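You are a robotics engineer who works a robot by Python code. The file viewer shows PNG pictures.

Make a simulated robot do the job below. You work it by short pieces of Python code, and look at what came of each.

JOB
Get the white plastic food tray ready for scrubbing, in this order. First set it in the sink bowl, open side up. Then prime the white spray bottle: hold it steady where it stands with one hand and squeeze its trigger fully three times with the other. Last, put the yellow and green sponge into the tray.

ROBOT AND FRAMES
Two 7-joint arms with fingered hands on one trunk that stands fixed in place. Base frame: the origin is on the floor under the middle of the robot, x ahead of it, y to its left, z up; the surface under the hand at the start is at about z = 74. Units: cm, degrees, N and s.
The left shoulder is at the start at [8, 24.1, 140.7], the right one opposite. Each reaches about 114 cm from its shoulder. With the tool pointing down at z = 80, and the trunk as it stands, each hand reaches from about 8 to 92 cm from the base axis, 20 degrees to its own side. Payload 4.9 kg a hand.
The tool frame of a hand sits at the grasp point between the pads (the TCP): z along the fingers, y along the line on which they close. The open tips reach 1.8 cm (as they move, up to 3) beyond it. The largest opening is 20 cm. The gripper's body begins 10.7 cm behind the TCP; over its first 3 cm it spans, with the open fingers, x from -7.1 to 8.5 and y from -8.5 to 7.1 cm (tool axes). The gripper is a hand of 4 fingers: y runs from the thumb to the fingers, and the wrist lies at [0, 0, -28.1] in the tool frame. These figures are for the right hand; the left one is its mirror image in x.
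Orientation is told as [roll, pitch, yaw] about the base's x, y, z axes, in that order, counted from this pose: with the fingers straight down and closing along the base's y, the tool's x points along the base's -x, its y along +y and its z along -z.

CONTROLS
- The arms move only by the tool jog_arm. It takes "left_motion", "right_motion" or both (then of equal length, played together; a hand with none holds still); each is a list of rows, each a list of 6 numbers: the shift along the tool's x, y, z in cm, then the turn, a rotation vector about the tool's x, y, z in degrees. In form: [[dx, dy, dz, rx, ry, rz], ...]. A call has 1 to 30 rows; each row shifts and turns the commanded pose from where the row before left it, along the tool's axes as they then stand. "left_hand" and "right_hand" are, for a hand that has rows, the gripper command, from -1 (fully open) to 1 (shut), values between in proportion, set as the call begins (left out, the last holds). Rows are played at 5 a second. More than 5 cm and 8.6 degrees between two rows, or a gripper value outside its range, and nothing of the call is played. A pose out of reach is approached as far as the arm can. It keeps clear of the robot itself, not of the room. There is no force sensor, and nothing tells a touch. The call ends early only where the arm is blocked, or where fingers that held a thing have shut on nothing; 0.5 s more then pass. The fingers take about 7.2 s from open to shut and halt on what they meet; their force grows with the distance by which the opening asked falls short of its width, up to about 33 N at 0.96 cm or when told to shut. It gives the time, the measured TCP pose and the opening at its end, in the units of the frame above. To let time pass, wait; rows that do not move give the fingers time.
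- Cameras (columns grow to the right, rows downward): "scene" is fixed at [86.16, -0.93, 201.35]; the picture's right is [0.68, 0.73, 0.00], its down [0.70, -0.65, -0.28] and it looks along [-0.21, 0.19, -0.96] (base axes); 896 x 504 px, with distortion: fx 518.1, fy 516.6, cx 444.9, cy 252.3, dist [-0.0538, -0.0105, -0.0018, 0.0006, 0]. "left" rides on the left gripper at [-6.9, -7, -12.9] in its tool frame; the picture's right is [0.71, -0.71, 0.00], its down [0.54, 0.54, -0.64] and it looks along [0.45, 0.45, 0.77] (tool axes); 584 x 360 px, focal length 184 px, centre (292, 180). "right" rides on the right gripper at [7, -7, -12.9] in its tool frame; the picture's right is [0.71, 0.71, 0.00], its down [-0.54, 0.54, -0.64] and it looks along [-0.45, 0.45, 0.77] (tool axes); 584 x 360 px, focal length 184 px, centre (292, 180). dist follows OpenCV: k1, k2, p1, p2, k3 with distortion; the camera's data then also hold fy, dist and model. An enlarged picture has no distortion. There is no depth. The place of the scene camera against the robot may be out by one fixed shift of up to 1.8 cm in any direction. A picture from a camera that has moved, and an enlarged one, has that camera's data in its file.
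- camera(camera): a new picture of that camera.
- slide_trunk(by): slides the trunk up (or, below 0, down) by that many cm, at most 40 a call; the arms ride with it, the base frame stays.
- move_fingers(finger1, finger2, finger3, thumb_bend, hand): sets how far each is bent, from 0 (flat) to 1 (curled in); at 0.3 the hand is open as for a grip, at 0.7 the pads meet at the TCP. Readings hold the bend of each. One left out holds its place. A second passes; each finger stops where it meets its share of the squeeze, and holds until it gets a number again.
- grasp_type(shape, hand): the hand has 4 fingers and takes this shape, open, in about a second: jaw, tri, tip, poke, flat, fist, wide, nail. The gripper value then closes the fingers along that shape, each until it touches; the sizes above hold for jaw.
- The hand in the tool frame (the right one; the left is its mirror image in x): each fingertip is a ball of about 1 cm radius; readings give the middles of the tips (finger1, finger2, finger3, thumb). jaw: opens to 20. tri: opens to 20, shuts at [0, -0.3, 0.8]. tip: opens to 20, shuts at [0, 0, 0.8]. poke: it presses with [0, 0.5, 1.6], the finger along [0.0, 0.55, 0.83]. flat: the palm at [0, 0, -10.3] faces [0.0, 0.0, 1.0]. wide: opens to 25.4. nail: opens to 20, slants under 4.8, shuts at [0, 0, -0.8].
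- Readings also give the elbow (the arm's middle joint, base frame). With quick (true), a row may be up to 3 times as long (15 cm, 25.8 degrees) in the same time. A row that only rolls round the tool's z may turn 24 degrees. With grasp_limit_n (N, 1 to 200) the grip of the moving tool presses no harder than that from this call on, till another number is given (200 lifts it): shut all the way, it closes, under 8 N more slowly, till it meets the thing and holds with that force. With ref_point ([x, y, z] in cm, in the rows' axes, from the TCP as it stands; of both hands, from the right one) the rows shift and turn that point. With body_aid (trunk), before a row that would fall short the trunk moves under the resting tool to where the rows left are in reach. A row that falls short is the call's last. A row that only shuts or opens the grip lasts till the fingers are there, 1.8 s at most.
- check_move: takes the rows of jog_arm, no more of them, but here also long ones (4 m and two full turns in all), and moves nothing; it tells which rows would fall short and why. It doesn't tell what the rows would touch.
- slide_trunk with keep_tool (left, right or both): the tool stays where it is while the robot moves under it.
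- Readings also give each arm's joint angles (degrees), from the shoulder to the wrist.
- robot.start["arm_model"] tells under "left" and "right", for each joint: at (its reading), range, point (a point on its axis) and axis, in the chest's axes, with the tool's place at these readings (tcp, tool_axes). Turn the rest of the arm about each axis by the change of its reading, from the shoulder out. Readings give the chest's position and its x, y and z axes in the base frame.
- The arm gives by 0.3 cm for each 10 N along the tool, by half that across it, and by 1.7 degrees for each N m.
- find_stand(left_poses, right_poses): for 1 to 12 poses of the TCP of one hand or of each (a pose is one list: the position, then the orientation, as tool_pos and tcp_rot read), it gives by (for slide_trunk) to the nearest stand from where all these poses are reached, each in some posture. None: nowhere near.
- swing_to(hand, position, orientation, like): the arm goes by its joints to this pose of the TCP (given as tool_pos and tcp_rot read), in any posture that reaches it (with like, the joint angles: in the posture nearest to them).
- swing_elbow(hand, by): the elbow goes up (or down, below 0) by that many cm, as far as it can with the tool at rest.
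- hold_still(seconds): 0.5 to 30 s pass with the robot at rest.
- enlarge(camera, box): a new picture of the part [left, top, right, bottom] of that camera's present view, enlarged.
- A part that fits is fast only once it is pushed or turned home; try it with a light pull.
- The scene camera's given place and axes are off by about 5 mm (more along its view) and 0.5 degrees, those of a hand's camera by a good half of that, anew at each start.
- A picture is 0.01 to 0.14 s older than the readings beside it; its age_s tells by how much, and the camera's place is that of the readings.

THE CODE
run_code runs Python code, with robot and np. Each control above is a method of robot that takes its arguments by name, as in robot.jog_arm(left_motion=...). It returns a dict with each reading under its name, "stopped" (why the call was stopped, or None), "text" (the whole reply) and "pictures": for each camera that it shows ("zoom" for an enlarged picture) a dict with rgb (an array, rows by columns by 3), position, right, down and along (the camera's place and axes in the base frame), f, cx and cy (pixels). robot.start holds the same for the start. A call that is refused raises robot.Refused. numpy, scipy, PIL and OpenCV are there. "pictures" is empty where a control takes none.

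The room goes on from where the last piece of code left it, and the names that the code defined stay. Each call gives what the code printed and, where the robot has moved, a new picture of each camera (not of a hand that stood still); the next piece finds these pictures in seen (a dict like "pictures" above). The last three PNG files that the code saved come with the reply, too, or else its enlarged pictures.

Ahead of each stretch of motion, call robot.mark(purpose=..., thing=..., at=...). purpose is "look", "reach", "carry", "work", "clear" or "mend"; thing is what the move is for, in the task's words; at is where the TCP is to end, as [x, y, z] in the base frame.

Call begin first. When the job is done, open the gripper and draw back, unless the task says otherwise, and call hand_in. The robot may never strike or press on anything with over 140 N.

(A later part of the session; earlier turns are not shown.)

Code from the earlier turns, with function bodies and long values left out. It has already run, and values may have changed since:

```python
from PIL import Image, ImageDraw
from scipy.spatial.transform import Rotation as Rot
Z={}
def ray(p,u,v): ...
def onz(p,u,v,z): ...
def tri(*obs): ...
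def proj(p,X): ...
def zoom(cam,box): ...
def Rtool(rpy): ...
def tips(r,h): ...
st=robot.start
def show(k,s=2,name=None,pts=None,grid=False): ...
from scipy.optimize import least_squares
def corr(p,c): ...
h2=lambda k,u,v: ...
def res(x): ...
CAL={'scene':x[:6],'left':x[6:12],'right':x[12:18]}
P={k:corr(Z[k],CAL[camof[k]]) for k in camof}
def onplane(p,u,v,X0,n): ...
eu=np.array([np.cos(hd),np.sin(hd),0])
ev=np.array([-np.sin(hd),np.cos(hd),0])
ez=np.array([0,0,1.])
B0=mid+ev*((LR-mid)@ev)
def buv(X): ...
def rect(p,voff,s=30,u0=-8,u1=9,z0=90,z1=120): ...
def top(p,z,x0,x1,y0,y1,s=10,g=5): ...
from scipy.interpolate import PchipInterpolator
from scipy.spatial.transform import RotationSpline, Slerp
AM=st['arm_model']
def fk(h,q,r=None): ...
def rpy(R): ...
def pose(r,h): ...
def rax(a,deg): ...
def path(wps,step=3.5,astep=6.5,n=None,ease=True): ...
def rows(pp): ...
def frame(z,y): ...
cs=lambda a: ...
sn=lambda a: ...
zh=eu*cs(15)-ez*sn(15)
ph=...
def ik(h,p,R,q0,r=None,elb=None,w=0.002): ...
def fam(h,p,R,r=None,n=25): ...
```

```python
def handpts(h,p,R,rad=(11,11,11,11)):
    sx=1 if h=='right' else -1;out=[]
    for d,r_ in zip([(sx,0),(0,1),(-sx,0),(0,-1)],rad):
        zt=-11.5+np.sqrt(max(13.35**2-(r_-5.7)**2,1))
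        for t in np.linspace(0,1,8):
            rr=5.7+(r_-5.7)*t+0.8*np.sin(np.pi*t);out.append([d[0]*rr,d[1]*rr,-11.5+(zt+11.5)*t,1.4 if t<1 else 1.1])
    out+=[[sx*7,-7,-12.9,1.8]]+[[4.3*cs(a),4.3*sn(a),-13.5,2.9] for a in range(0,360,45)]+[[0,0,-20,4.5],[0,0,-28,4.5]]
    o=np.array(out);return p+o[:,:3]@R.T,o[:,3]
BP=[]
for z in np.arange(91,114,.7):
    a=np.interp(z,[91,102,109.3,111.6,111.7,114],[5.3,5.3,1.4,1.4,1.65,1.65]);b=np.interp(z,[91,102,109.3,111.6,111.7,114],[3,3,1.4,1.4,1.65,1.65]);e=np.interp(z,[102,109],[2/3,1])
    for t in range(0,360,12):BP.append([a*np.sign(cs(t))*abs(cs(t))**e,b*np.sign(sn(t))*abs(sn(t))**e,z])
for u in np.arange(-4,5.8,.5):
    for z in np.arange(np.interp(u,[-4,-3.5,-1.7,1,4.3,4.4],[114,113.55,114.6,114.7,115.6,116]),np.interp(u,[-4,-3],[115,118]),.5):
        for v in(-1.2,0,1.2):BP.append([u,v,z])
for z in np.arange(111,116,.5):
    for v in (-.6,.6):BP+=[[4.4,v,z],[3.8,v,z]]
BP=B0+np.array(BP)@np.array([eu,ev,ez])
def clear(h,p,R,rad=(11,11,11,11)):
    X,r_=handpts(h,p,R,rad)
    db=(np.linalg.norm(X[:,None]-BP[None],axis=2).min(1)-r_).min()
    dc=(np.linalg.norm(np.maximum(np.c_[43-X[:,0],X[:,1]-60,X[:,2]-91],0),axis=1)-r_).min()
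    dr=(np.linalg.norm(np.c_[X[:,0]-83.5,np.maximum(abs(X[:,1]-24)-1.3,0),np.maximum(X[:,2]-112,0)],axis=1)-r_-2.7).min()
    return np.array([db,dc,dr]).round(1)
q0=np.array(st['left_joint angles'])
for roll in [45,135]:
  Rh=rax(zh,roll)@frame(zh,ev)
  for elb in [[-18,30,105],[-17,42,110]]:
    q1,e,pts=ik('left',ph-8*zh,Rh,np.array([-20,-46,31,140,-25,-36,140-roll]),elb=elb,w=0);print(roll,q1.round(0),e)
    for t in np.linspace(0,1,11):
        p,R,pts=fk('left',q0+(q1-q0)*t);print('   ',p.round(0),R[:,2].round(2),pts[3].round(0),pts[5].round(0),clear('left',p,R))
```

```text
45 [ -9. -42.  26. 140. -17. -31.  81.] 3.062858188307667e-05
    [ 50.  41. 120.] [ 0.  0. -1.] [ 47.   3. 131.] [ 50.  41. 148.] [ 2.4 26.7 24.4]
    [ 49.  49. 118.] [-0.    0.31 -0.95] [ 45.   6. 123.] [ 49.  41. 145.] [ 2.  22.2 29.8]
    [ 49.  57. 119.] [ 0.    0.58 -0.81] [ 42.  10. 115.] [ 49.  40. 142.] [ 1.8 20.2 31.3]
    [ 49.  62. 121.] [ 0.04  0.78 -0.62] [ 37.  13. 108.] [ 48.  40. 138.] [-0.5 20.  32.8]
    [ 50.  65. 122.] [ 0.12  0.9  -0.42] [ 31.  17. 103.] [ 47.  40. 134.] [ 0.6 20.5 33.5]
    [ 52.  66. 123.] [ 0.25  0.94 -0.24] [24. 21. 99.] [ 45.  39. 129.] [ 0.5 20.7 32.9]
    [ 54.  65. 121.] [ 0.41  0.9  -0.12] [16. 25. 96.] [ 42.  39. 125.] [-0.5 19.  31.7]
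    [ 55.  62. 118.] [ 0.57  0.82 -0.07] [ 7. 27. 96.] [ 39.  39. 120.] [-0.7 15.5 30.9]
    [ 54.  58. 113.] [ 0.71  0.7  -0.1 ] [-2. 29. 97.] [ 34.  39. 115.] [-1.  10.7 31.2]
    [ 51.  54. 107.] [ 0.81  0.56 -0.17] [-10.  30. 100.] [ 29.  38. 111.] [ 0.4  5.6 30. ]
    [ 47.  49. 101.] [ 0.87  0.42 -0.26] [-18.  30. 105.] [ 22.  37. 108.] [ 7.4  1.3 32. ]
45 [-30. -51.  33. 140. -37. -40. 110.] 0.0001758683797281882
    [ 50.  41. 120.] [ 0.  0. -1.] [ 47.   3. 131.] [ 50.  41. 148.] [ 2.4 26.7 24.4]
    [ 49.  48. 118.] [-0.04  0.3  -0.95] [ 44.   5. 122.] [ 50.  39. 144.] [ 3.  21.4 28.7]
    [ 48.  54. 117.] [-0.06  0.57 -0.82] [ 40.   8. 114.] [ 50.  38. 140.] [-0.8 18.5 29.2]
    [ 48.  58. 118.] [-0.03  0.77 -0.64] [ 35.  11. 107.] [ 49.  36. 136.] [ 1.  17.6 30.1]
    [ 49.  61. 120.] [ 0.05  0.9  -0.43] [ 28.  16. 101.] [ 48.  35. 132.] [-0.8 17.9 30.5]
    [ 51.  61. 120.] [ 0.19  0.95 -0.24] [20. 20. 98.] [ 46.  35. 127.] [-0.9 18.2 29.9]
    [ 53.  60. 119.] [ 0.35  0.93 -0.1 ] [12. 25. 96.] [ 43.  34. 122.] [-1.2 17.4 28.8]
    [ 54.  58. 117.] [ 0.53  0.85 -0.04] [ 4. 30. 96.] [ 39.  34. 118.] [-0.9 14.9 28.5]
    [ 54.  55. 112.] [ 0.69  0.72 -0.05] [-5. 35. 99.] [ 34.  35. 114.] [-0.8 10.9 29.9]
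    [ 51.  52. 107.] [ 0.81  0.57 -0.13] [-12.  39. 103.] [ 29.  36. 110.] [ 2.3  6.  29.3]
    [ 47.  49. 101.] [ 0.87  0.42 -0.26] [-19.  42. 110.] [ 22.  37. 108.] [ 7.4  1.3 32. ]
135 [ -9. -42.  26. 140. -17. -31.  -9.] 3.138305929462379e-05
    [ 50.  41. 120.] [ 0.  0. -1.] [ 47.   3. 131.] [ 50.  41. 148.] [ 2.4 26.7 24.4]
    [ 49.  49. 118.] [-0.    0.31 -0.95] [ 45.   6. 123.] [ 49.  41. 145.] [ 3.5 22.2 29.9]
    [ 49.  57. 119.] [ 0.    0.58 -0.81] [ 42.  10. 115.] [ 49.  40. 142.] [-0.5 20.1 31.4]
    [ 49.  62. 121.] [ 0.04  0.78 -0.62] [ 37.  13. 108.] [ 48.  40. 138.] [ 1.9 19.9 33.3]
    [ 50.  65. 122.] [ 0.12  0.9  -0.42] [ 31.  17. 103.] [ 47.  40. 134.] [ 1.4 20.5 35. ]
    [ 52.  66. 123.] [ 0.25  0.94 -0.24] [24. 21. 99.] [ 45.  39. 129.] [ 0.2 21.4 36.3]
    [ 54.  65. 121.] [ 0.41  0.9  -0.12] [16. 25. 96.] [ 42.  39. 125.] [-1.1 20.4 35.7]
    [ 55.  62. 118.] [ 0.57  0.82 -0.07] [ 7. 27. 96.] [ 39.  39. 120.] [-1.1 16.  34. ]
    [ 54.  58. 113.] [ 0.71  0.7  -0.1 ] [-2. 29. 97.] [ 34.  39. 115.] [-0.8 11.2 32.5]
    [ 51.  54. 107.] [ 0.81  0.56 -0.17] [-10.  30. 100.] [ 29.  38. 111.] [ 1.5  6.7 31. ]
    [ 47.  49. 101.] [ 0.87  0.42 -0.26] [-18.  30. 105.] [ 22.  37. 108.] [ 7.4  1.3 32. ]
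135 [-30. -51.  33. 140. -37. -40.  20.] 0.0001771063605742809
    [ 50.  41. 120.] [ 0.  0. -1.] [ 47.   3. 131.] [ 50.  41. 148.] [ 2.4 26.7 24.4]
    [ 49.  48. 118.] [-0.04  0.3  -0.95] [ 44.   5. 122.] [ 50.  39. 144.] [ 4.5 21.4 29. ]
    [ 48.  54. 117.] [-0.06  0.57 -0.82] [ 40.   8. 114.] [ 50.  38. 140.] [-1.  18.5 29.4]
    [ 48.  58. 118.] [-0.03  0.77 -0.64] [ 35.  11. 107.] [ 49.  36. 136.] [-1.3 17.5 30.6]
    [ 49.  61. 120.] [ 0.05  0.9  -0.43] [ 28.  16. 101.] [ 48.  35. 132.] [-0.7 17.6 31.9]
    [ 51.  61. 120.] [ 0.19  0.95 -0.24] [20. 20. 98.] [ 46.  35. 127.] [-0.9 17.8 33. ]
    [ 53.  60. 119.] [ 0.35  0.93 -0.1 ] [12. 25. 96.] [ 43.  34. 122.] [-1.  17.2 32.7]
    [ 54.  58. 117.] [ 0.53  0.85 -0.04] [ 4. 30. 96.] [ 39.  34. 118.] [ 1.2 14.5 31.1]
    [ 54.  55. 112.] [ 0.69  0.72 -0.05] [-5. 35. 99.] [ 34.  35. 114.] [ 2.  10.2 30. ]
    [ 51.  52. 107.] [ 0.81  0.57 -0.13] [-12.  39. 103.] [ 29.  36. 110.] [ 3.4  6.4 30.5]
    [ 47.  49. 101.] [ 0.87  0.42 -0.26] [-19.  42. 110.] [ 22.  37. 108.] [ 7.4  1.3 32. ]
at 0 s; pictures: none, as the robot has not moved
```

```python
def Rdown(psi): return Rtool([0,0,psi])
zr=93.7
e1=np.array([cs(24),sn(24),0]);e2=np.array([-sn(24),cs(24),0])
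a=[onz(P['tray_s'],*uv,zr) for uv in [(500,143),(410,342),(259,170),(651,315)]]
wv=[a[0]@e2,a[1]@e2];lv=[a[2]@e1,a[3]@e1]
TC=e1*np.mean(lv)+e2*np.mean(wv);print('tray',TC,np.diff(lv),np.diff(wv))
zs=ev*cs(18)-ez*sn(18)
Rs=frame(zs,eu*cs(7)+ez*sn(7))
pl,Rl=pose(st,'left');pr,Rr=pose(st,'right')
Rw=Slerp([0,1],Rot.from_matrix([Rr,Rs]))(.4).as_matrix()
wl=[(pl,Rl),([52.5,35.5,118.5],Rdown(-4)),([60.5,TC[1],111],Rdown(-16)),(TC+101*ez,Rdown(-21))]
wr=[(pr,Rr),([60,-14,119],Slerp([0,1],Rot.from_matrix([Rr,Rs]))(.12).as_matrix()),([50,-36,116],Rw)]
ppl=path(wl,n=14);ppr=path(wr,n=14)
for (p,R),(p2,R2) in zip(ppl,ppr):
    X,r_=handpts('right',p2,R2)
    print(p.round(1),clear('left',p,R),p2.round(1),(np.hypot(np.minimum(X[:,0]-78.8,0),X[:,1]+25.7)-r_-1.3).min().round(1))
print(robot.check_move(left_motion=rows(ppl),right_motion=rows(ppr))['text'])
SC=np.array([69,-16,0.])
L=wl+[(TC+94.3*ez,Rdown(-21)),(TC+101*ez,Rdown(-21)),(SC+100*ez,Rdown(-48)),(SC+77.4*ez,Rdown(-48)),(SC+100*ez,Rdown(-48))]
Rh=rax(zh,45)@frame(zh,ev)
L+=[([52,28,103],Slerp([0,1],Rot.from_matrix([Rdown(-48),Rh]))(.8).as_matrix()),(ph-9*zh,Rh),(ph,Rh)]
L=[(np.array(p,float),R) for p,R in L]
Rr_=[(np.array(p,float),R) for p,R in wr];Rr_+=[Rr_[-1]]*(len(L)-len(Rr_))
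print(robot.check_move(left_motion=rows(L),right_motion=rows(Rr_))['text'])
```

```text
tray [64.54 33.93  0.  ] [19.98] [-11.12]
[ 50.6  40.9 119.4] [ 1.8 26.5 23.9] [ 73.4  -5.  119.9] 8.7
[ 50.8  39.9 119.4] [ 2.  26.5 23.2] [ 72.   -5.6 119.8] 9.0
[ 51.2  38.  119.2] [ 2.3 26.3 21.7] [ 69.4  -6.9 119.7] 9.9
[ 52.1  36.  118.7] [ 3.5 25.9 19.8] [ 66.5  -8.5 119.6] 11.6
[ 53.7  35.  117.7] [ 4.4 24.8 17.4] [ 63.8 -10.4 119.4] 11.7
[ 55.5  34.5 116.3] [ 5.7 23.4 15.2] [ 61.3 -12.6 119.2] 11.3
[ 57.2  34.2 114.8] [ 6.6 21.9 13.2] [ 59.1 -15.1 118.9] 10.4
[ 58.8  34.  113.2] [ 7.7 20.3 11.5] [ 57.1 -17.8 118.6] 10.2
[ 60.2  33.9 111.4] [ 8.8 18.5 10.1] [ 55.4 -20.6 118.2] 10.7
[ 61.4  33.9 109.4] [ 9.6 16.6  9. ] [ 53.8 -23.6 117.8] 12.0
[ 62.5  33.9 107.4] [ 9.9 14.5  8. ] [ 52.5 -26.6 117.4] 13.9
[ 63.3  33.9 105.3] [10.  12.4  7.2] [ 51.4 -29.7 116.9] 16.0
[ 64.   33.9 103.1] [10.3 10.3  6.5] [ 50.6 -32.9 116.5] 18.0
[ 64.4  33.9 101.7] [10.5  8.8  6.2] [ 50.2 -35.  116.1] 19.4
[ 64.5  33.9 101. ] [10.6  8.1  6.1] [ 50. -36. 116.] 20.0
every row is in reach
left fingertips at the last pose, as now bent (base frame): [[74.7, 29.9, 100.3], [68.4, 44.1, 100.3], [54.1, 37.8, 100.2], [60.4, 23.6, 100.2]]
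right fingertips at the last pose, as now bent (base frame): [[40.3, -32.8, 120.3], [53.8, -25.9, 117.7], [58.9, -38.5, 110.5], [45.4, -45.6, 113.1]]
left hand would fall short: row 9, 10 (row 9: the arm would meet the robot's body; short by 4.8 cm and 6.0 degrees; another posture of the arm reaches the last pose; with body_aid the robot looks for a place from which the rows are in reach)
left fingertips at the last pose, as now bent (base frame): [[59.4, 46.7, 106.4], [52.6, 60.6, 106.4], [49.0, 58.9, 91.4], [55.8, 44.9, 91.4]]
right fingertips at the last pose, as now bent (base frame): [[40.3, -32.8, 120.3], [53.8, -25.9, 117.7], [58.9, -38.5, 110.5], [45.4, -45.5, 113.0]]
at 0 s; pictures: scene
```

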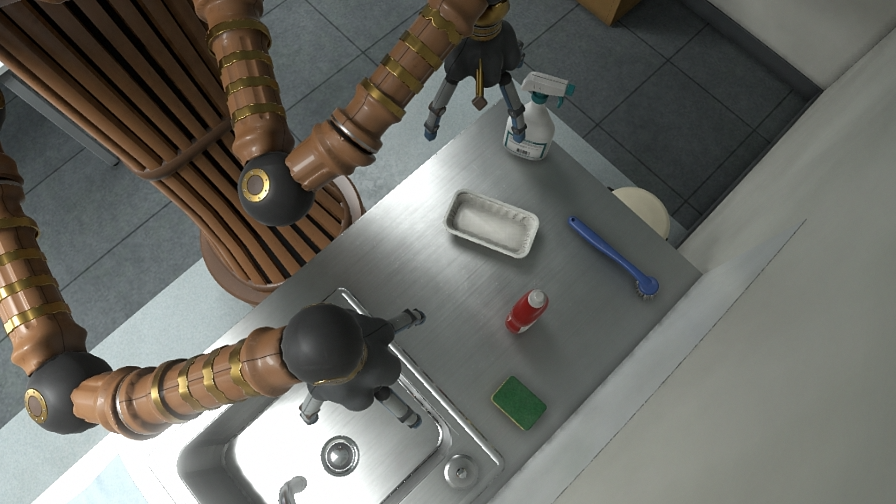

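```python
CMD={'left':(pl,Rl),'right':(pr,Rr)}
def rep(r,hs=('left','right')):
    global last;last=r
    print('t',r['time'],'stopped',r['stopped'],'chest',r['chest position'])
    for h in hs: print(h,r[h+'_tool_pos'],r[h+'_tcp_rot'],'open',r[h+'_opening'],r[h+'_bend'],'\n  tips',r[h+'_fingertips'],'\n  q',r[h+'_joint angles'],'elb',r[h+'_elbow'])
def go(left=None,right=None,**kw):
    if left is not None: kw['left_motion']=rows(left)
    if right is not None: kw['right_motion']=rows(right)
    r=robot.jog_arm(**kw)
    for h,pp in(('left',left),('right',right)):
        if pp is not None: CMD[h]=pp[-1] if r['stopped'] is None else pose(r,h)
    rep(r,[h for h,pp in(('left',left),('right',right)) if pp is not None]);return r
fl=lambda v:[round(float(a),2) for a in v]
robot.mark(purpose='reach',thing='white plastic food tray',at=fl(TC+94.3*ez))
r=go(ppl,ppr)
```

```text
t 4.0 stopped None chest [0.54, -0.33, 140.73]
left [64.28, 33.66, 100.98] [0.0, 0.2, -21.2] open 19.98 [0.3, 0.3, 0.3, 0.3] 
  tips [[-10.96, 0.04, 0.79], [0.02, 10.94, 0.82], [10.96, -0.02, 0.8], [0.0, -11.03, 0.75]] 
  q [-41.9, 77.7, 94.9, 107.1, -76.6, -89.0, 3.0] elb [43.07, -1.66, 131.08]
right [49.78, -35.94, 116.01] [13.7, 26.5, -17.1] open 20.0 [0.3, 0.3, 0.3, 0.3] 
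  tips [[10.9, 0.06, 0.77], [0.04, 10.87, 0.79], [-10.87, -0.03, 0.79], [0.03, -11.0, 0.79]] 
  q [75.5, 85.0, -86.1, 111.8, 116.1, -98.9, -30.1] elb [22.75, -66.44, 137.01]
at 4 s; pictures: scene, right, left
```

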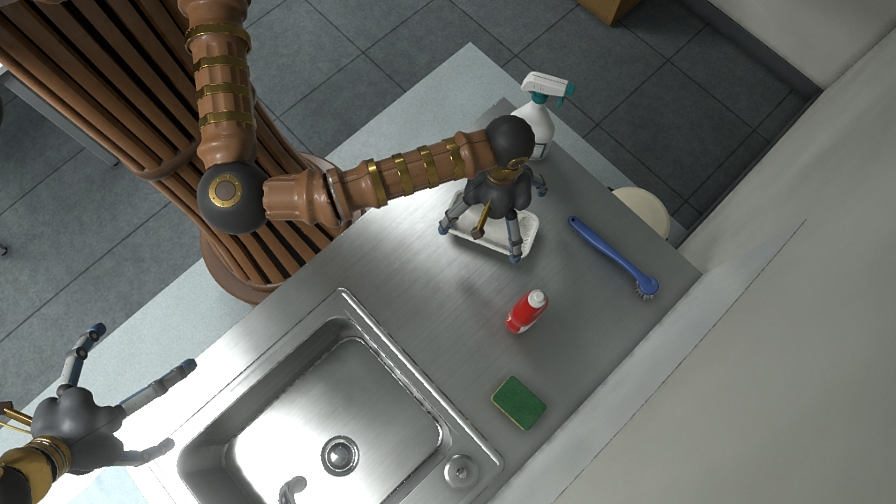

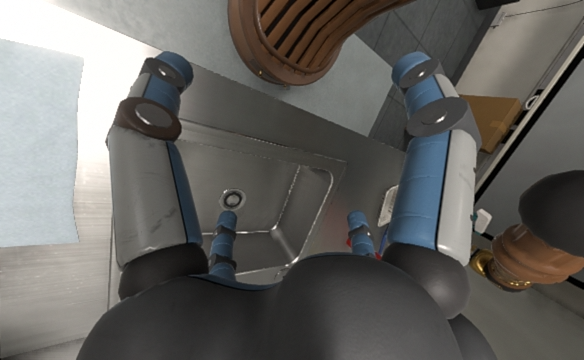

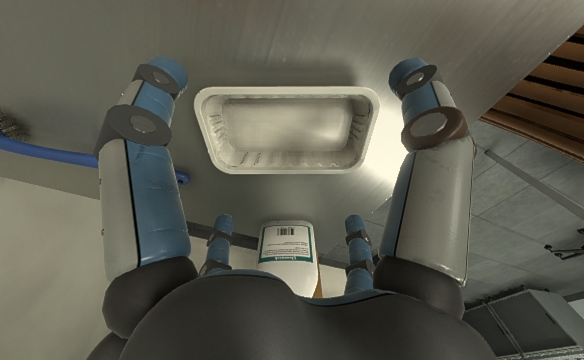

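```python
def cz(k,cam,box):
    Z[k]=zoom(cam,box);P[k]=corr(Z[k],CAL[cam]);return P[k]
cz('t2','left',[180,65,395,195]);cz('sink2','scene',[160,280,520,504]);cz('b2','scene',[485,62,595,168])
show('t2');
Image.fromarray(np.hstack([np.array(top(P[k],93.7,50,80,22,46,30,2)) for k in ['tray_s','t2']])).save('tt.png')
top(P['sink2'],74,48,100,-55,5,18,5).save('sk.png')
```

```text
at 4 s; pictures: t2.png, tt.png, sk.png
```

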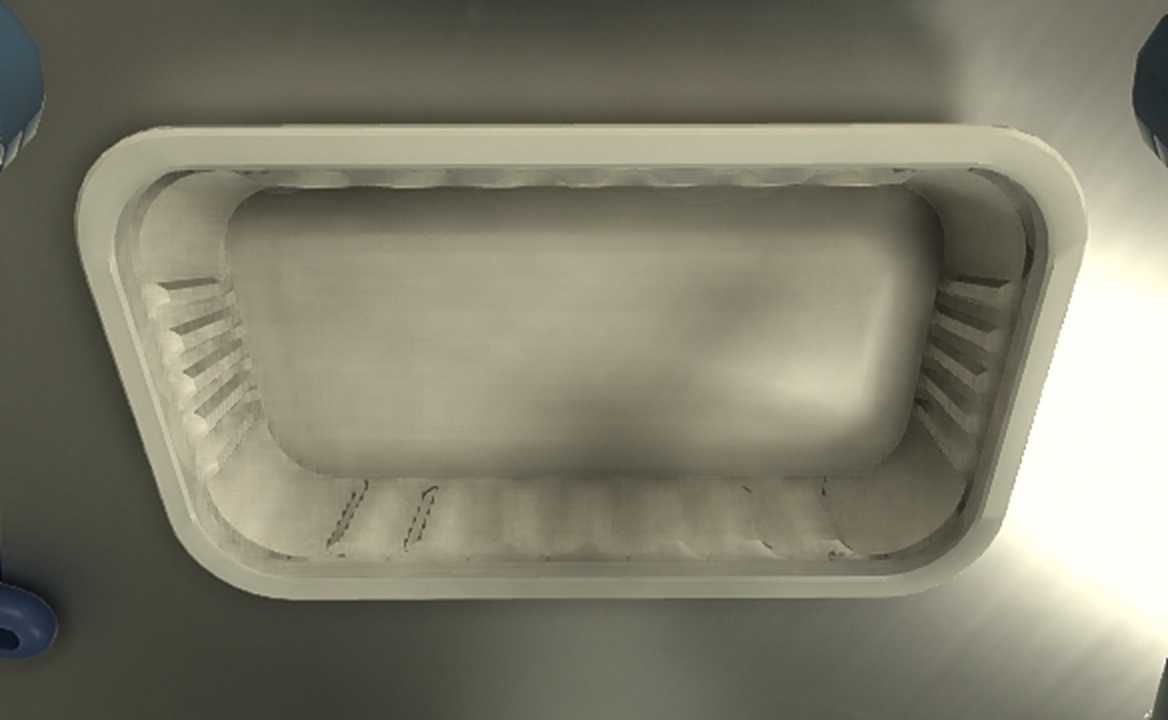

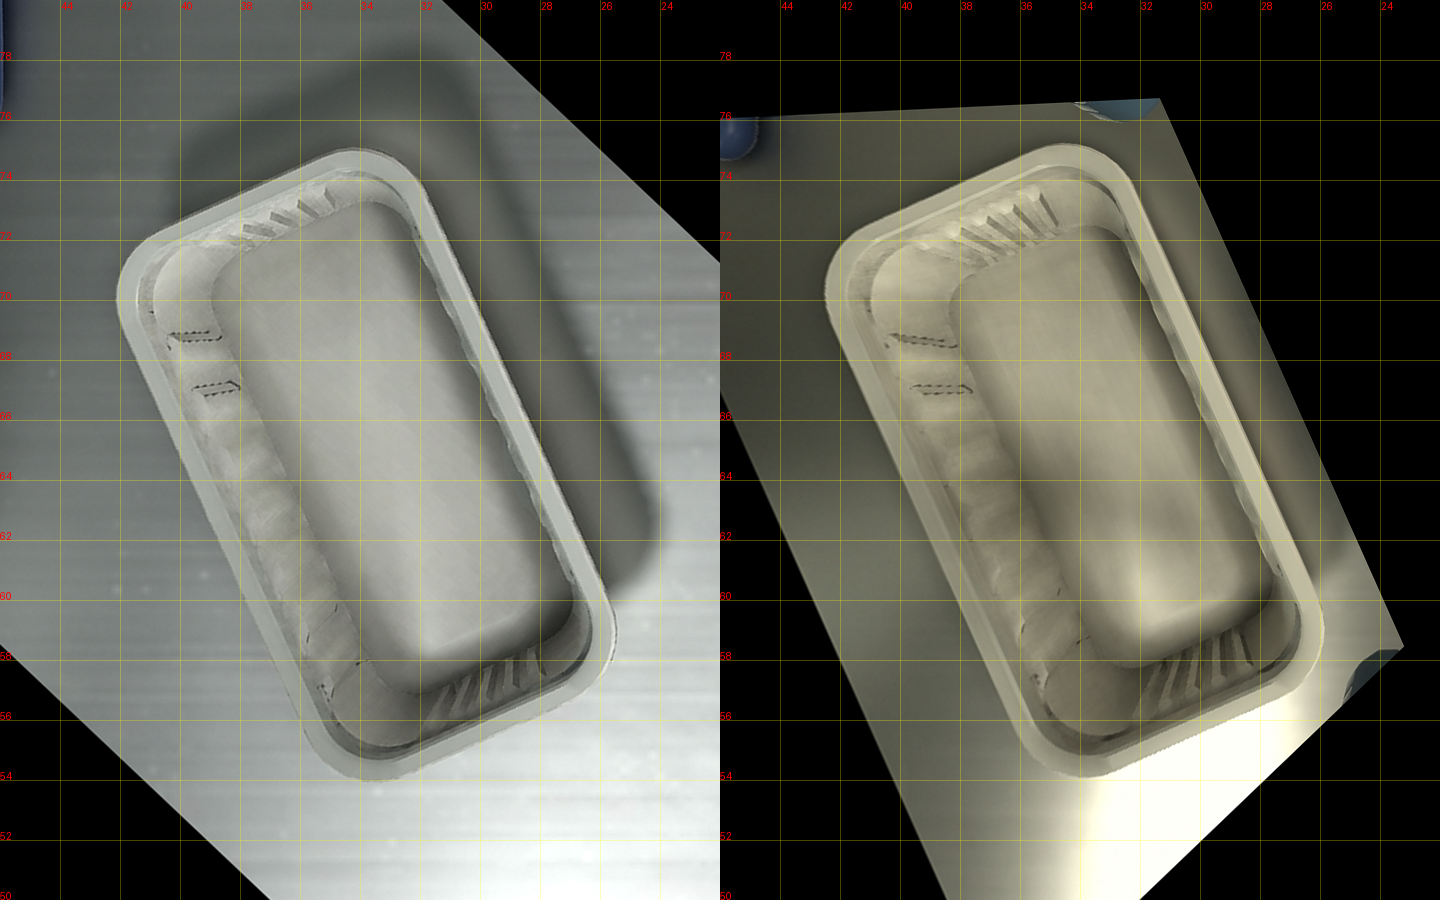

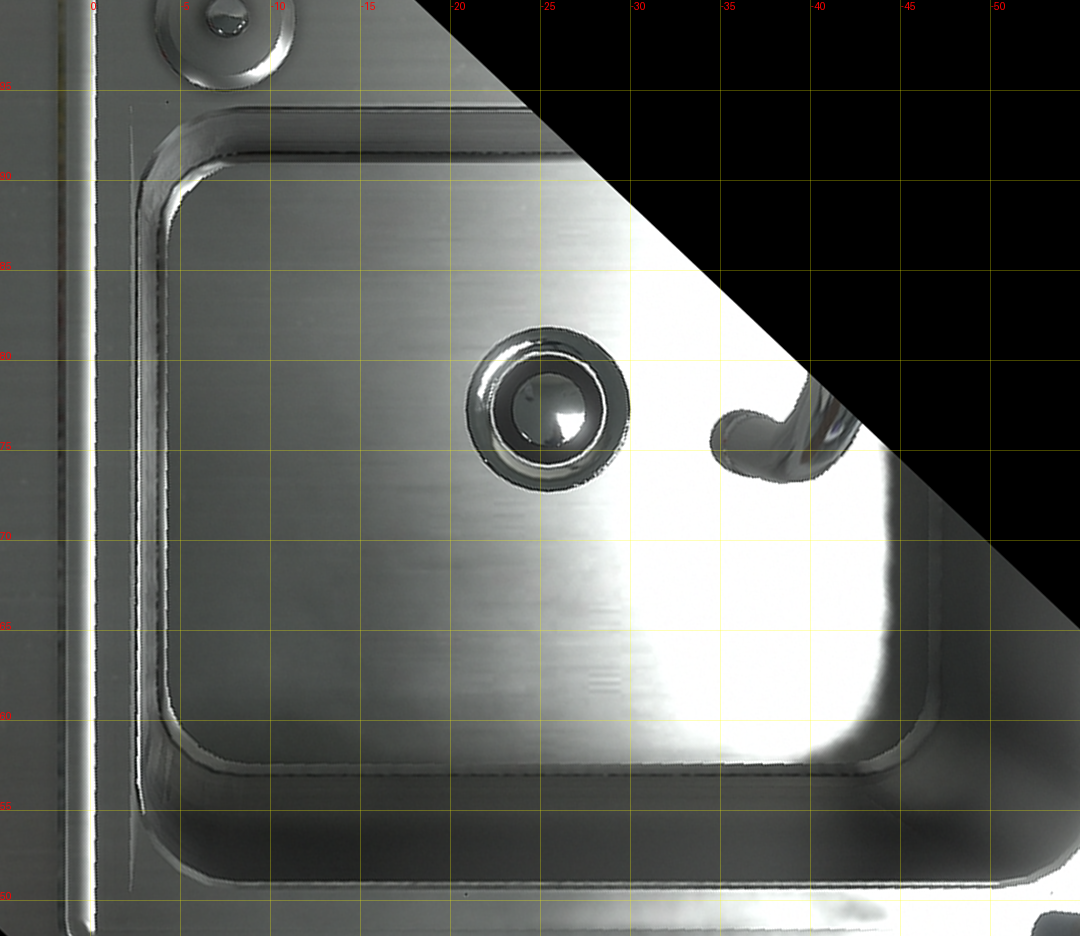

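```python
def sim(h,pp,q=None,r=None,verbose=False):
    r=r or last;q=np.array(r[h+'_joint angles'] if q is None else q,float);out=[]
    for p,R in pp[1:]:
        q,e,pts=ik(h,p,R,q,r,w=0.01);out.append((q,e,pts))
        if verbose:print('   ',p.round(0),q.round(0),round(e,1),'elb',pts[3].round(0),'wr',pts[5].round(0))
    return out
print(sim('left',ppl,r=st)[-1][0],sim('right',ppr,r=st)[-1][0])
TG=TC+[.35,.45,0]
carry=path([(TG+94.3*ez,Rdown(-21)),(TG+[0,-3,98.5],Rdown(-22)),([67,5,99.5],Rdown(-40)),(SC+[0,1.5,98],Rdown(-48)),(SC+91*ez,Rdown(-48)),(SC+77.4*ez,Rdown(-48))])
o=sim('left',[CMD['left']]+carry,verbose=True)
```

```text
[ -41.49   65.82   84.77  105.88  -67.78 -101.07    7.92] [  72.06   69.38  -73.4   110.06  107.37 -115.    -24.6 ]
    [65. 34. 94.] [-40.  74.  99. 101. -72. -85.   5.] 0.0 elb [ 43.  -1. 128.] wr [ 65.  34. 122.]
    [65. 34. 96.] [-41.  74.  99. 102. -73. -85.   6.] 0.0 elb [ 43.  -1. 128.] wr [ 65.  34. 124.]
    [65. 32. 98.] [-42.  76.  97. 104. -75. -87.   6.] 0.0 elb [ 42.  -2. 129.] wr [ 65.  32. 126.]
    [65. 30. 99.] [-46.  77.  97. 105. -75. -87.   7.] 0.0 elb [ 41.  -4. 130.] wr [ 65.  30. 127.]
    [65. 26. 99.] [-49.  77.  97. 105. -76. -87.   8.] 0.0 elb [ 40.  -6. 130.] wr [ 65.  26. 127.]
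    [65. 23. 99.] [-52.  77.  97. 105. -76. -87.   9.] 0.0 elb [ 38.  -8. 130.] wr [ 65.  23. 127.]
    [66. 20. 99.] [-54.  78.  97. 104. -76. -87.  10.] 0.0 elb [ 37.  -9. 131.] wr [ 66.  20. 127.]
    [66. 17. 99.] [-57.  78.  97. 103. -77. -87.  11.] 0.0 elb [ 35. -10. 131.] wr [ 66.  17. 127.]
    [66. 14. 99.] [-59.  78.  96. 102. -77. -86.  12.] 0.0 elb [ 34. -12. 131.] wr [ 66.  14. 127.]
    [66. 11. 99.] [-61.  78.  96. 100. -77. -86.  13.] 0.0 elb [ 32. -13. 131.] wr [ 66.  11. 128.]
    [67.  8. 99.] [-63.  78.  96.  98. -78. -86.  15.] 0.0 elb [ 31. -13. 131.] wr [ 67.   8. 128.]
    [67.  5. 99.] [-65.  79.  96.  96. -78. -86.  17.] 0.0 elb [ 30. -14. 132.] wr [ 67.   5. 128.]
    [67.  2. 99.] [-66.  79.  96.  94. -78. -85.  20.] 0.0 elb [ 29. -15. 132.] wr [ 67.   2. 128.]
    [68. -1. 99.] [-67.  79.  95.  91. -79. -85.  22.] 0.0 elb [ 29. -15. 132.] wr [ 68.  -1. 127.]
    [68. -5. 99.] [-68.  79.  95.  87. -79. -85.  25.] 0.0 elb [ 28. -15. 132.] wr [ 68.  -5. 127.]
    [68. -8. 99.] [-68.  79.  95.  84. -80. -84.  28.] 0.0 elb [ 28. -15. 132.] wr [ 68.  -8. 127.]
    [ 69. -11.  99.] [-68.  79.  95.  80. -80. -84.  31.] 0.0 elb [ 28. -15. 132.] wr [ 69. -11. 127.]
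    [ 69. -14.  98.] [-68.  79.  94.  75. -80. -83.  34.] 0.0 elb [ 28. -15. 132.] wr [ 69. -14. 126.]
    [ 69. -15.  96.] [-68.  78.  95.  72. -80. -81.  37.] 0.0 elb [ 28. -15. 131.] wr [ 69. -15. 124.]
    [ 69. -16.  93.] [-67.  76.  96.  69. -79. -79.  38.] 0.0 elb [ 28. -14. 129.] wr [ 69. -16. 121.]
    [ 69. -16.  90.] [-66.  74.  97.  66. -77. -77.  40.] 0.0 elb [ 29. -14. 128.] wr [ 69. -16. 118.]
    [ 69. -16.  87.] [-65.  72.  98.  63. -77. -75.  41.] 0.0 elb [ 29. -13. 126.] wr [ 69. -16. 115.]
    [ 69. -16.  83.] [-64.  70.  99.  60. -76. -73.  42.] 0.0 elb [ 30. -12. 125.] wr [ 69. -16. 112.]
    [ 69. -16.  80.] [-62.  68.  99.  56. -75. -71.  44.] 0.0 elb [ 31. -11. 123.] wr [ 69. -16. 108.]
    [ 69. -16.  78.] [-61.  66.  99.  53. -75. -69.  45.] 0.0 elb [ 31. -10. 122.] wr [ 69. -16. 106.]
    [ 69. -16.  77.] [-60.  66.  99.  51. -75. -68.  46.] 0.0 elb [ 31.  -9. 122.] wr [ 69. -16. 105.]
at 4 s; pictures: none, as the robot has not moved
```

```python
r=go(path([CMD['left'],(TG+97*ez,Rdown(-21)),(TG+94.3*ez,Rdown(-21))],n=5))
r=robot.jog_arm(left_motion=[[0]*6],left_hand=1,grasp_limit_n=10);rep(r,['left']);print(r['text'])
```

```text
t 5.2 stopped None chest [0.62, -0.39, 140.65]
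left [64.63, 34.38, 94.27] [0.0, 0.3, -21.2] open 19.98 [0.3, 0.3, 0.3, 0.3] 
  tips [[-10.96, 0.04, 0.79], [0.02, 10.94, 0.82], [10.96, -0.02, 0.8], [0.0, -11.03, 0.75]] 
  q [-40.8, 73.7, 99.3, 103.3, -71.9, -85.0, 4.3] elb [42.81, -0.94, 127.69]
t 7.9 stopped None chest [0.61, -0.4, 140.65]
left [64.63, 34.38, 94.32] [0.0, 0.2, -21.2] open 14.44 [0.42, 0.42, 0.43, 0.41] 
  tips [[-8.12, -0.19, 0.94], [0.19, 7.84, 0.88], [7.82, 0.16, 0.87], [-0.09, -8.61, 0.85]] 
  q [-40.8, 73.7, 99.3, 103.4, -71.8, -85.0, 4.2] elb [43.16, -0.58, 127.24]
time: 7.9
left_tool_pos: [64.63, 34.38, 94.32]
left_tcp_rot: [0.0, 0.2, -21.2]
left_opening: 14.44
left_shape: jaw
left_bend: [0.42, 0.42, 0.43, 0.41]
left_fingertips: [[-8.12, -0.19, 0.94], [0.19, 7.84, 0.88], [7.82, 0.16, 0.87], [-0.09, -8.61, 0.85]]
left_joint angles: [-40.8, 73.7, 99.3, 103.4, -71.8, -85.0, 4.2]
left_elbow: [43.16, -0.58, 127.24]
right_tool_pos: [49.78, -35.9, 116.01]
right_tcp_rot: [13.7, 26.5, -17.1]
right_opening: 20.0
right_shape: jaw
right_bend: [0.3, 0.3, 0.3, 0.3]
right_fingertips: [[10.9, 0.06, 0.77], [0.04, 10.87, 0.79], [-10.87, -0.03, 0.79], [0.03, -11.0, 0.79]]
right_joint angles: [75.5, 85.0, -86.0, 111.8, 116.2, -98.9, -30.1]
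right_elbow: [22.75, -66.44, 137.01]
left joints allow a turn about the tool's z of: [190.0, -170.0]
trunk travel left (down, up): [-42.5, 41.5]
chest position: [0.61, -0.4, 140.65]
chest axes: [[1.0, 0.0, -0.0043], [0.0, 1.0, 0.0022], [0.0043, -0.0022, 1.0]]
at 8 s; pictures: scene, left
```

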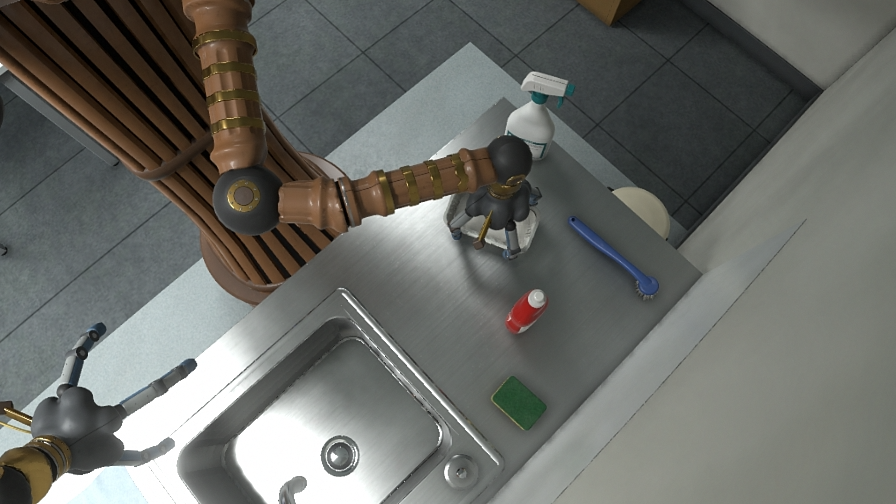

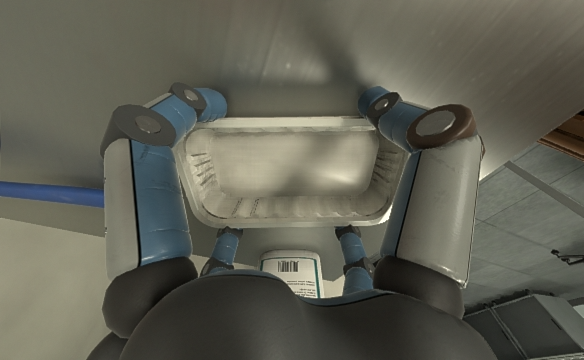

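```python
cz('t3','left',[150,70,430,250]);show('t3');cz('t3s','scene',[430,170,560,275]);show('t3s')
```

```text
at 8 s; pictures: t3.png, t3s.png
```

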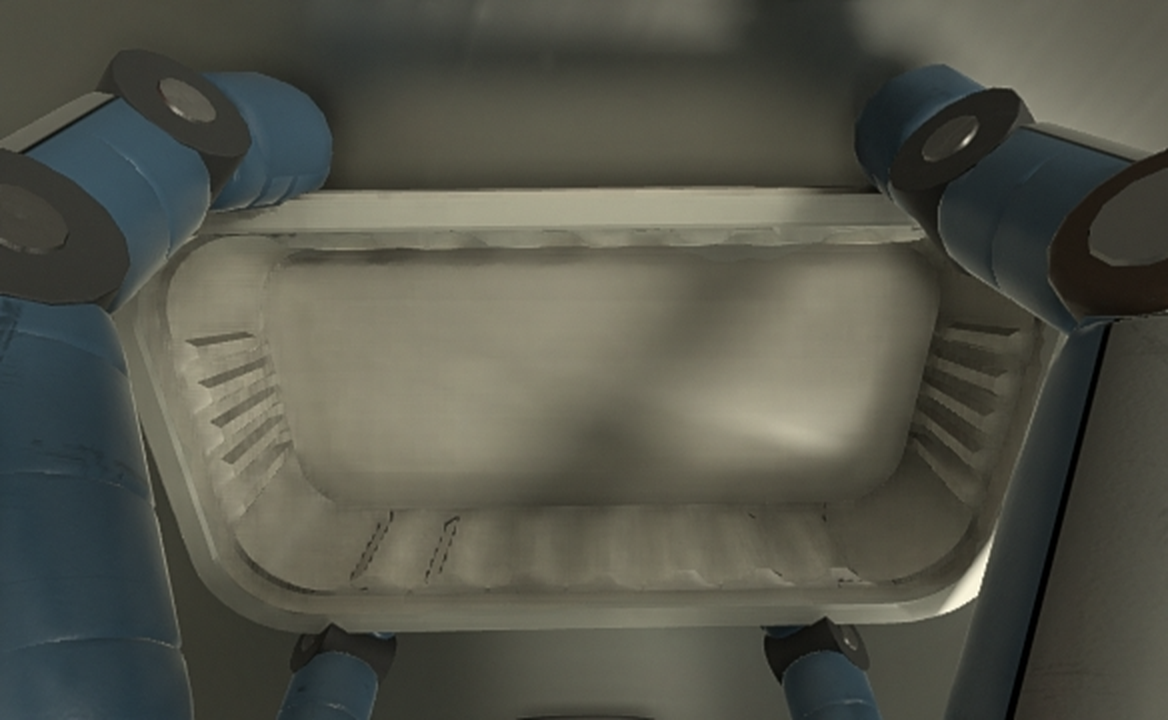

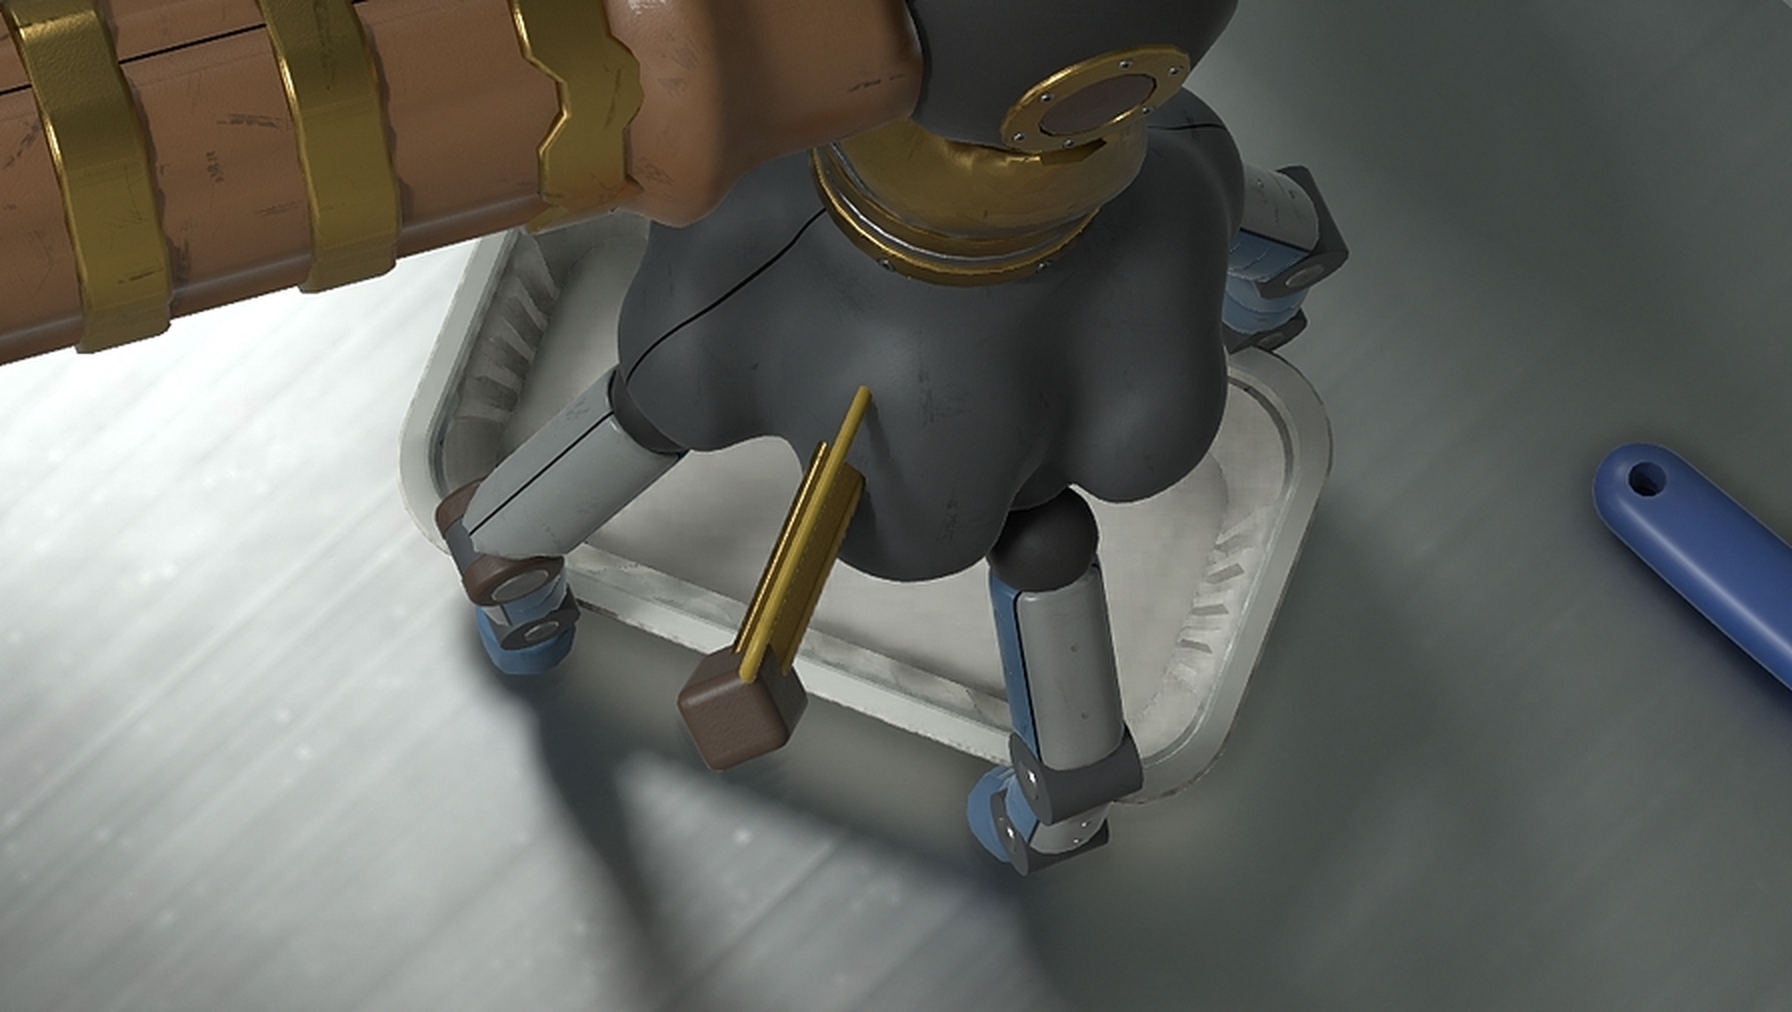

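```python
def fittray(obs,x0):
    def f(x):
        R=Rot.from_euler('xyz',x[3:6],degrees=True).as_matrix();out=[]
        for k,pts in obs:
            for u,v in pts:
                X=R.T@(onplane(P[k],u/2,v/2,x[:3],R[:,2])-x[:3]);q=np.abs(X[:2])-[10-2.3,5.55-2.3]
                out.append(np.linalg.norm(np.maximum(q,0))+min(q.max(),0)-2.3)
        return out
    s=least_squares(f,x0);return s.x,np.abs(s.fun).max()
print(fittray([('t2',[(300,126),(600,125),(900,124),(77,220),(120,385),(160,485),(400,599),(800,598),(1030,440),(1070,310),(1087,220)]),('tray_s',[(1000,286),(820,684),(518,340),(1302,630)])],[64.5,34,93.7,0,0,24]))
print(fittray([('t3',[(400,191),(600,188),(850,190),(450,631),(700,625),(900,620),(190,550),(150,430),(1020,460),(995,550)]),('t3s',[(440,320),(401,450),(1332,440),(1290,600),(1240,715),(950,748),(620,620)])],[64.5,34,93.7,0,0,24]))
```

```text
(array([64.51, 34.08, 93.68,  0.31, -1.49, 23.55]), np.float64(0.14481728868050148))
(array([63.82, 34.73, 94.36, 12.1 , -3.26, 22.39]), np.float64(0.26598706263720295))
at 8 s; pictures: none, as the robot has not moved
```

```python
robot.mark(purpose='carry',thing='white plastic food tray',at=fl(SC+77.4*ez))
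r=go(path([CMD['left'],(TG+96*ez,Rdown(-21)),(TG+[0,-1,98],Rdown(-21))],n=4))
cz('t4','left',[150,70,430,250]);show('t4');cz('t4s','scene',[430,170,560,275]);show('t4s')
```

```text
t 9.2 stopped None chest [0.59, -0.43, 140.65]
left [64.67, 33.45, 98.21] [0.1, 0.2, -21.2] open 14.38 [0.42, 0.42, 0.43, 0.41] 
  tips [[-8.12, -0.19, 0.94], [0.05, 7.95, 0.94], [7.74, -0.12, 0.91], [-0.09, -8.61, 0.85]] 
  q [-42.0, 75.8, 96.5, 105.4, -74.3, -87.6, 4.4] elb [42.75, -1.81, 129.31]
at 9 s; pictures: scene, left, t4.png, t4s.png
```

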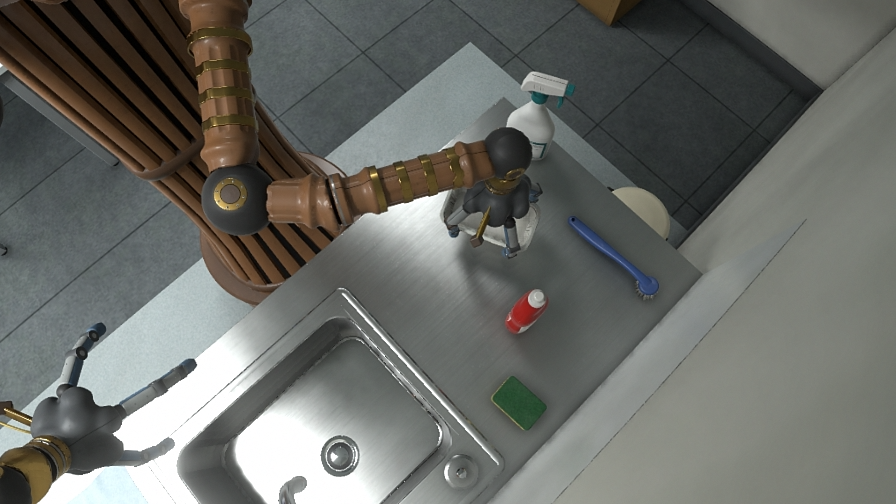

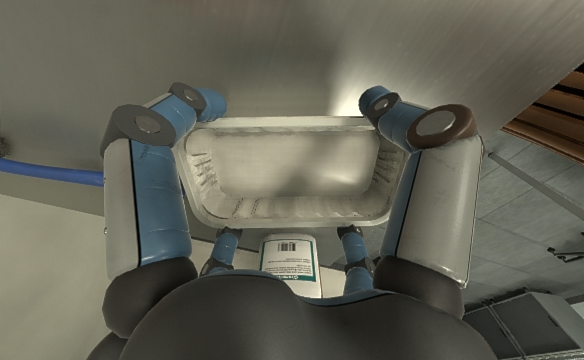

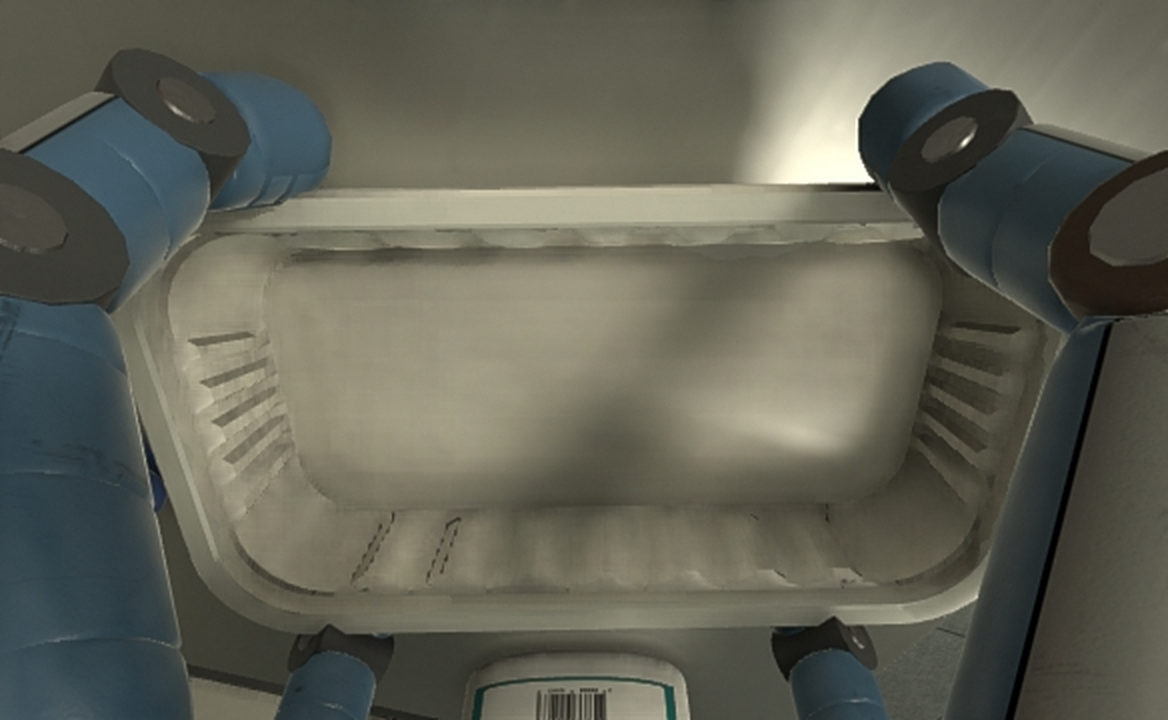

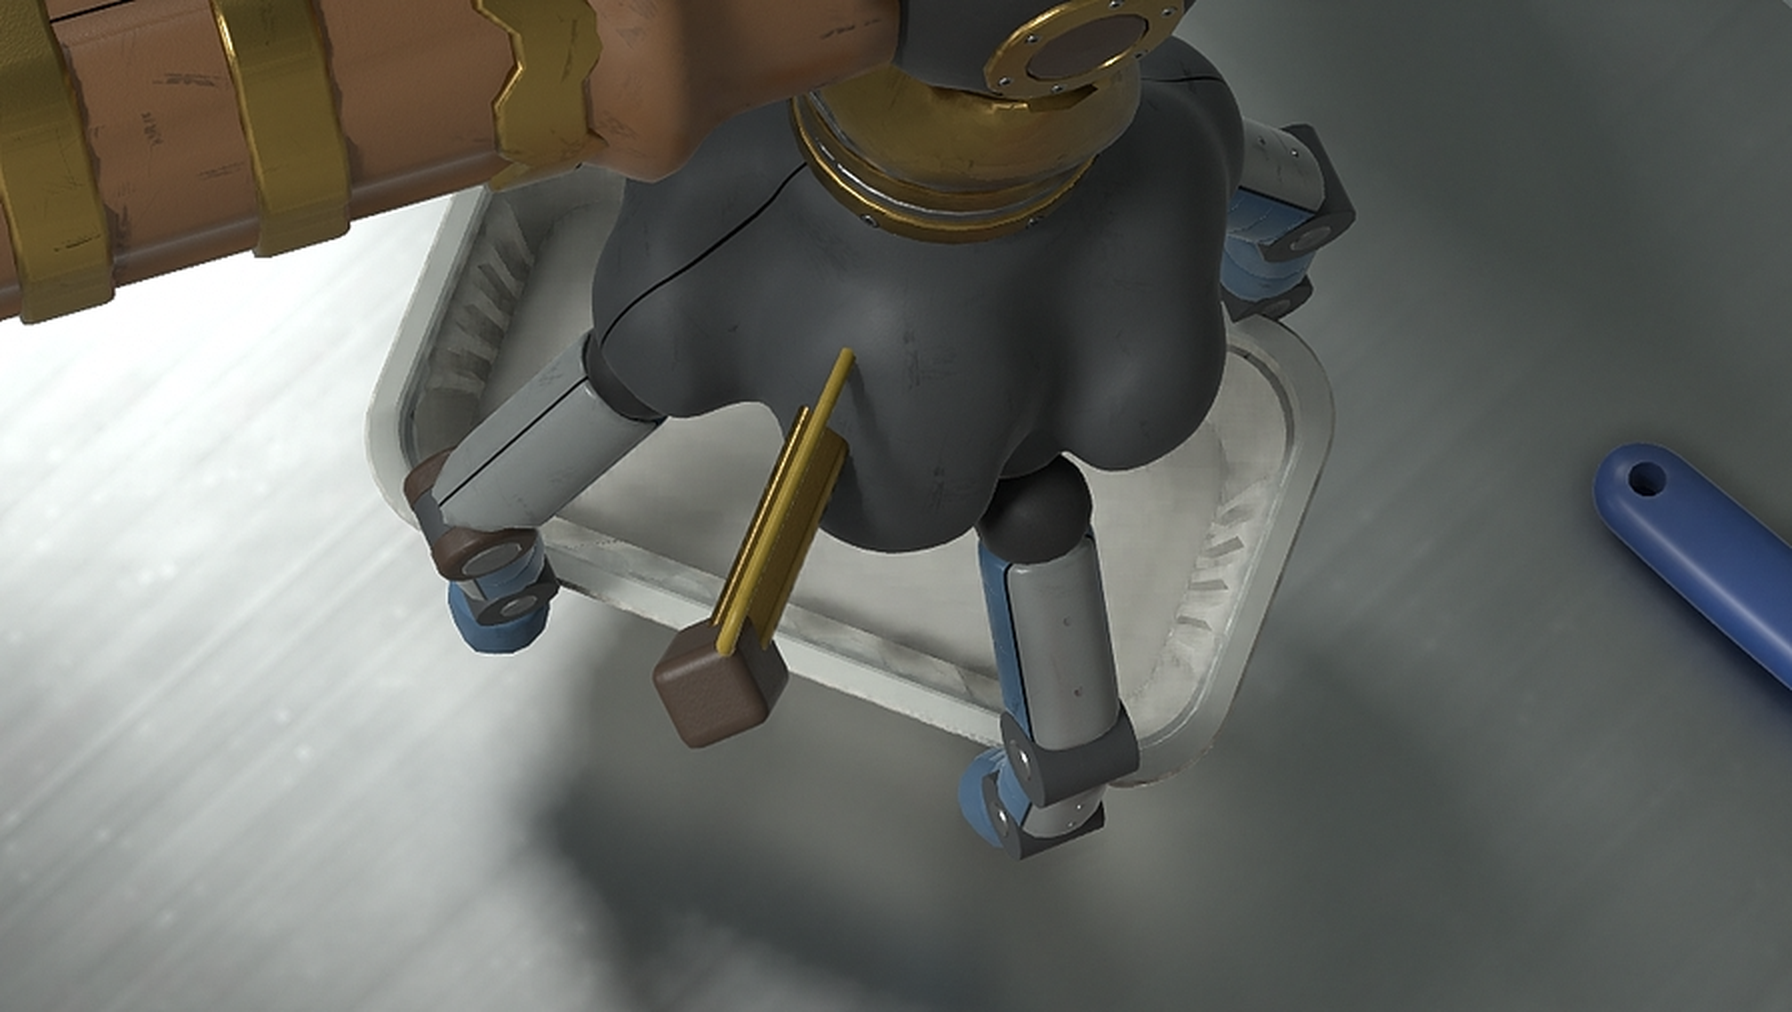

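```python
carry=path([CMD['left'],(TG+[.3,-7,99.5],Rdown(-23)),([67,5,99.5],Rdown(-39)),(SC+[0,2.5,98],Rdown(-47)),(SC+91*ez,Rdown(-47)),(SC+81.5*ez,Rdown(-47))])
c=robot.check_move(left_motion=rows(carry));print(len(carry),c['text'])
print(np.min([clear('left',p,R) for p,R in carry],axis=0))
if c['text'].startswith('every row'):
    r=go(carry)
```

```text
24 every row is in reach
left fingertips at the last pose, as now bent (base frame): [[74.2, -22.1, 80.7], [74.5, -10.6, 80.7], [63.4, -10.4, 80.7], [62.5, -21.9, 80.7]]
[11.2 -1.4  4.4]
t 10.3 stopped stopped in row 4 (left hand): the held thing left the tool; the commanded pose is now the measured one chest [0.57, -0.47, 140.69]
left [65.34, 25.0, 99.84] [0.2, -0.3, -24.4] open 12.59 [0.47, 0.46, 0.46, 0.44] 
  tips [[-6.82, 0.02, 0.77], [0.02, 7.09, 0.83], [7.11, -0.01, 0.79], [0.03, -7.59, 0.74]] 
  q [-50.7, 77.9, 96.3, 106.7, -76.1, -87.2, 8.5] elb [38.46, -6.72, 130.96]
at 11 s; pictures: scene, left
```

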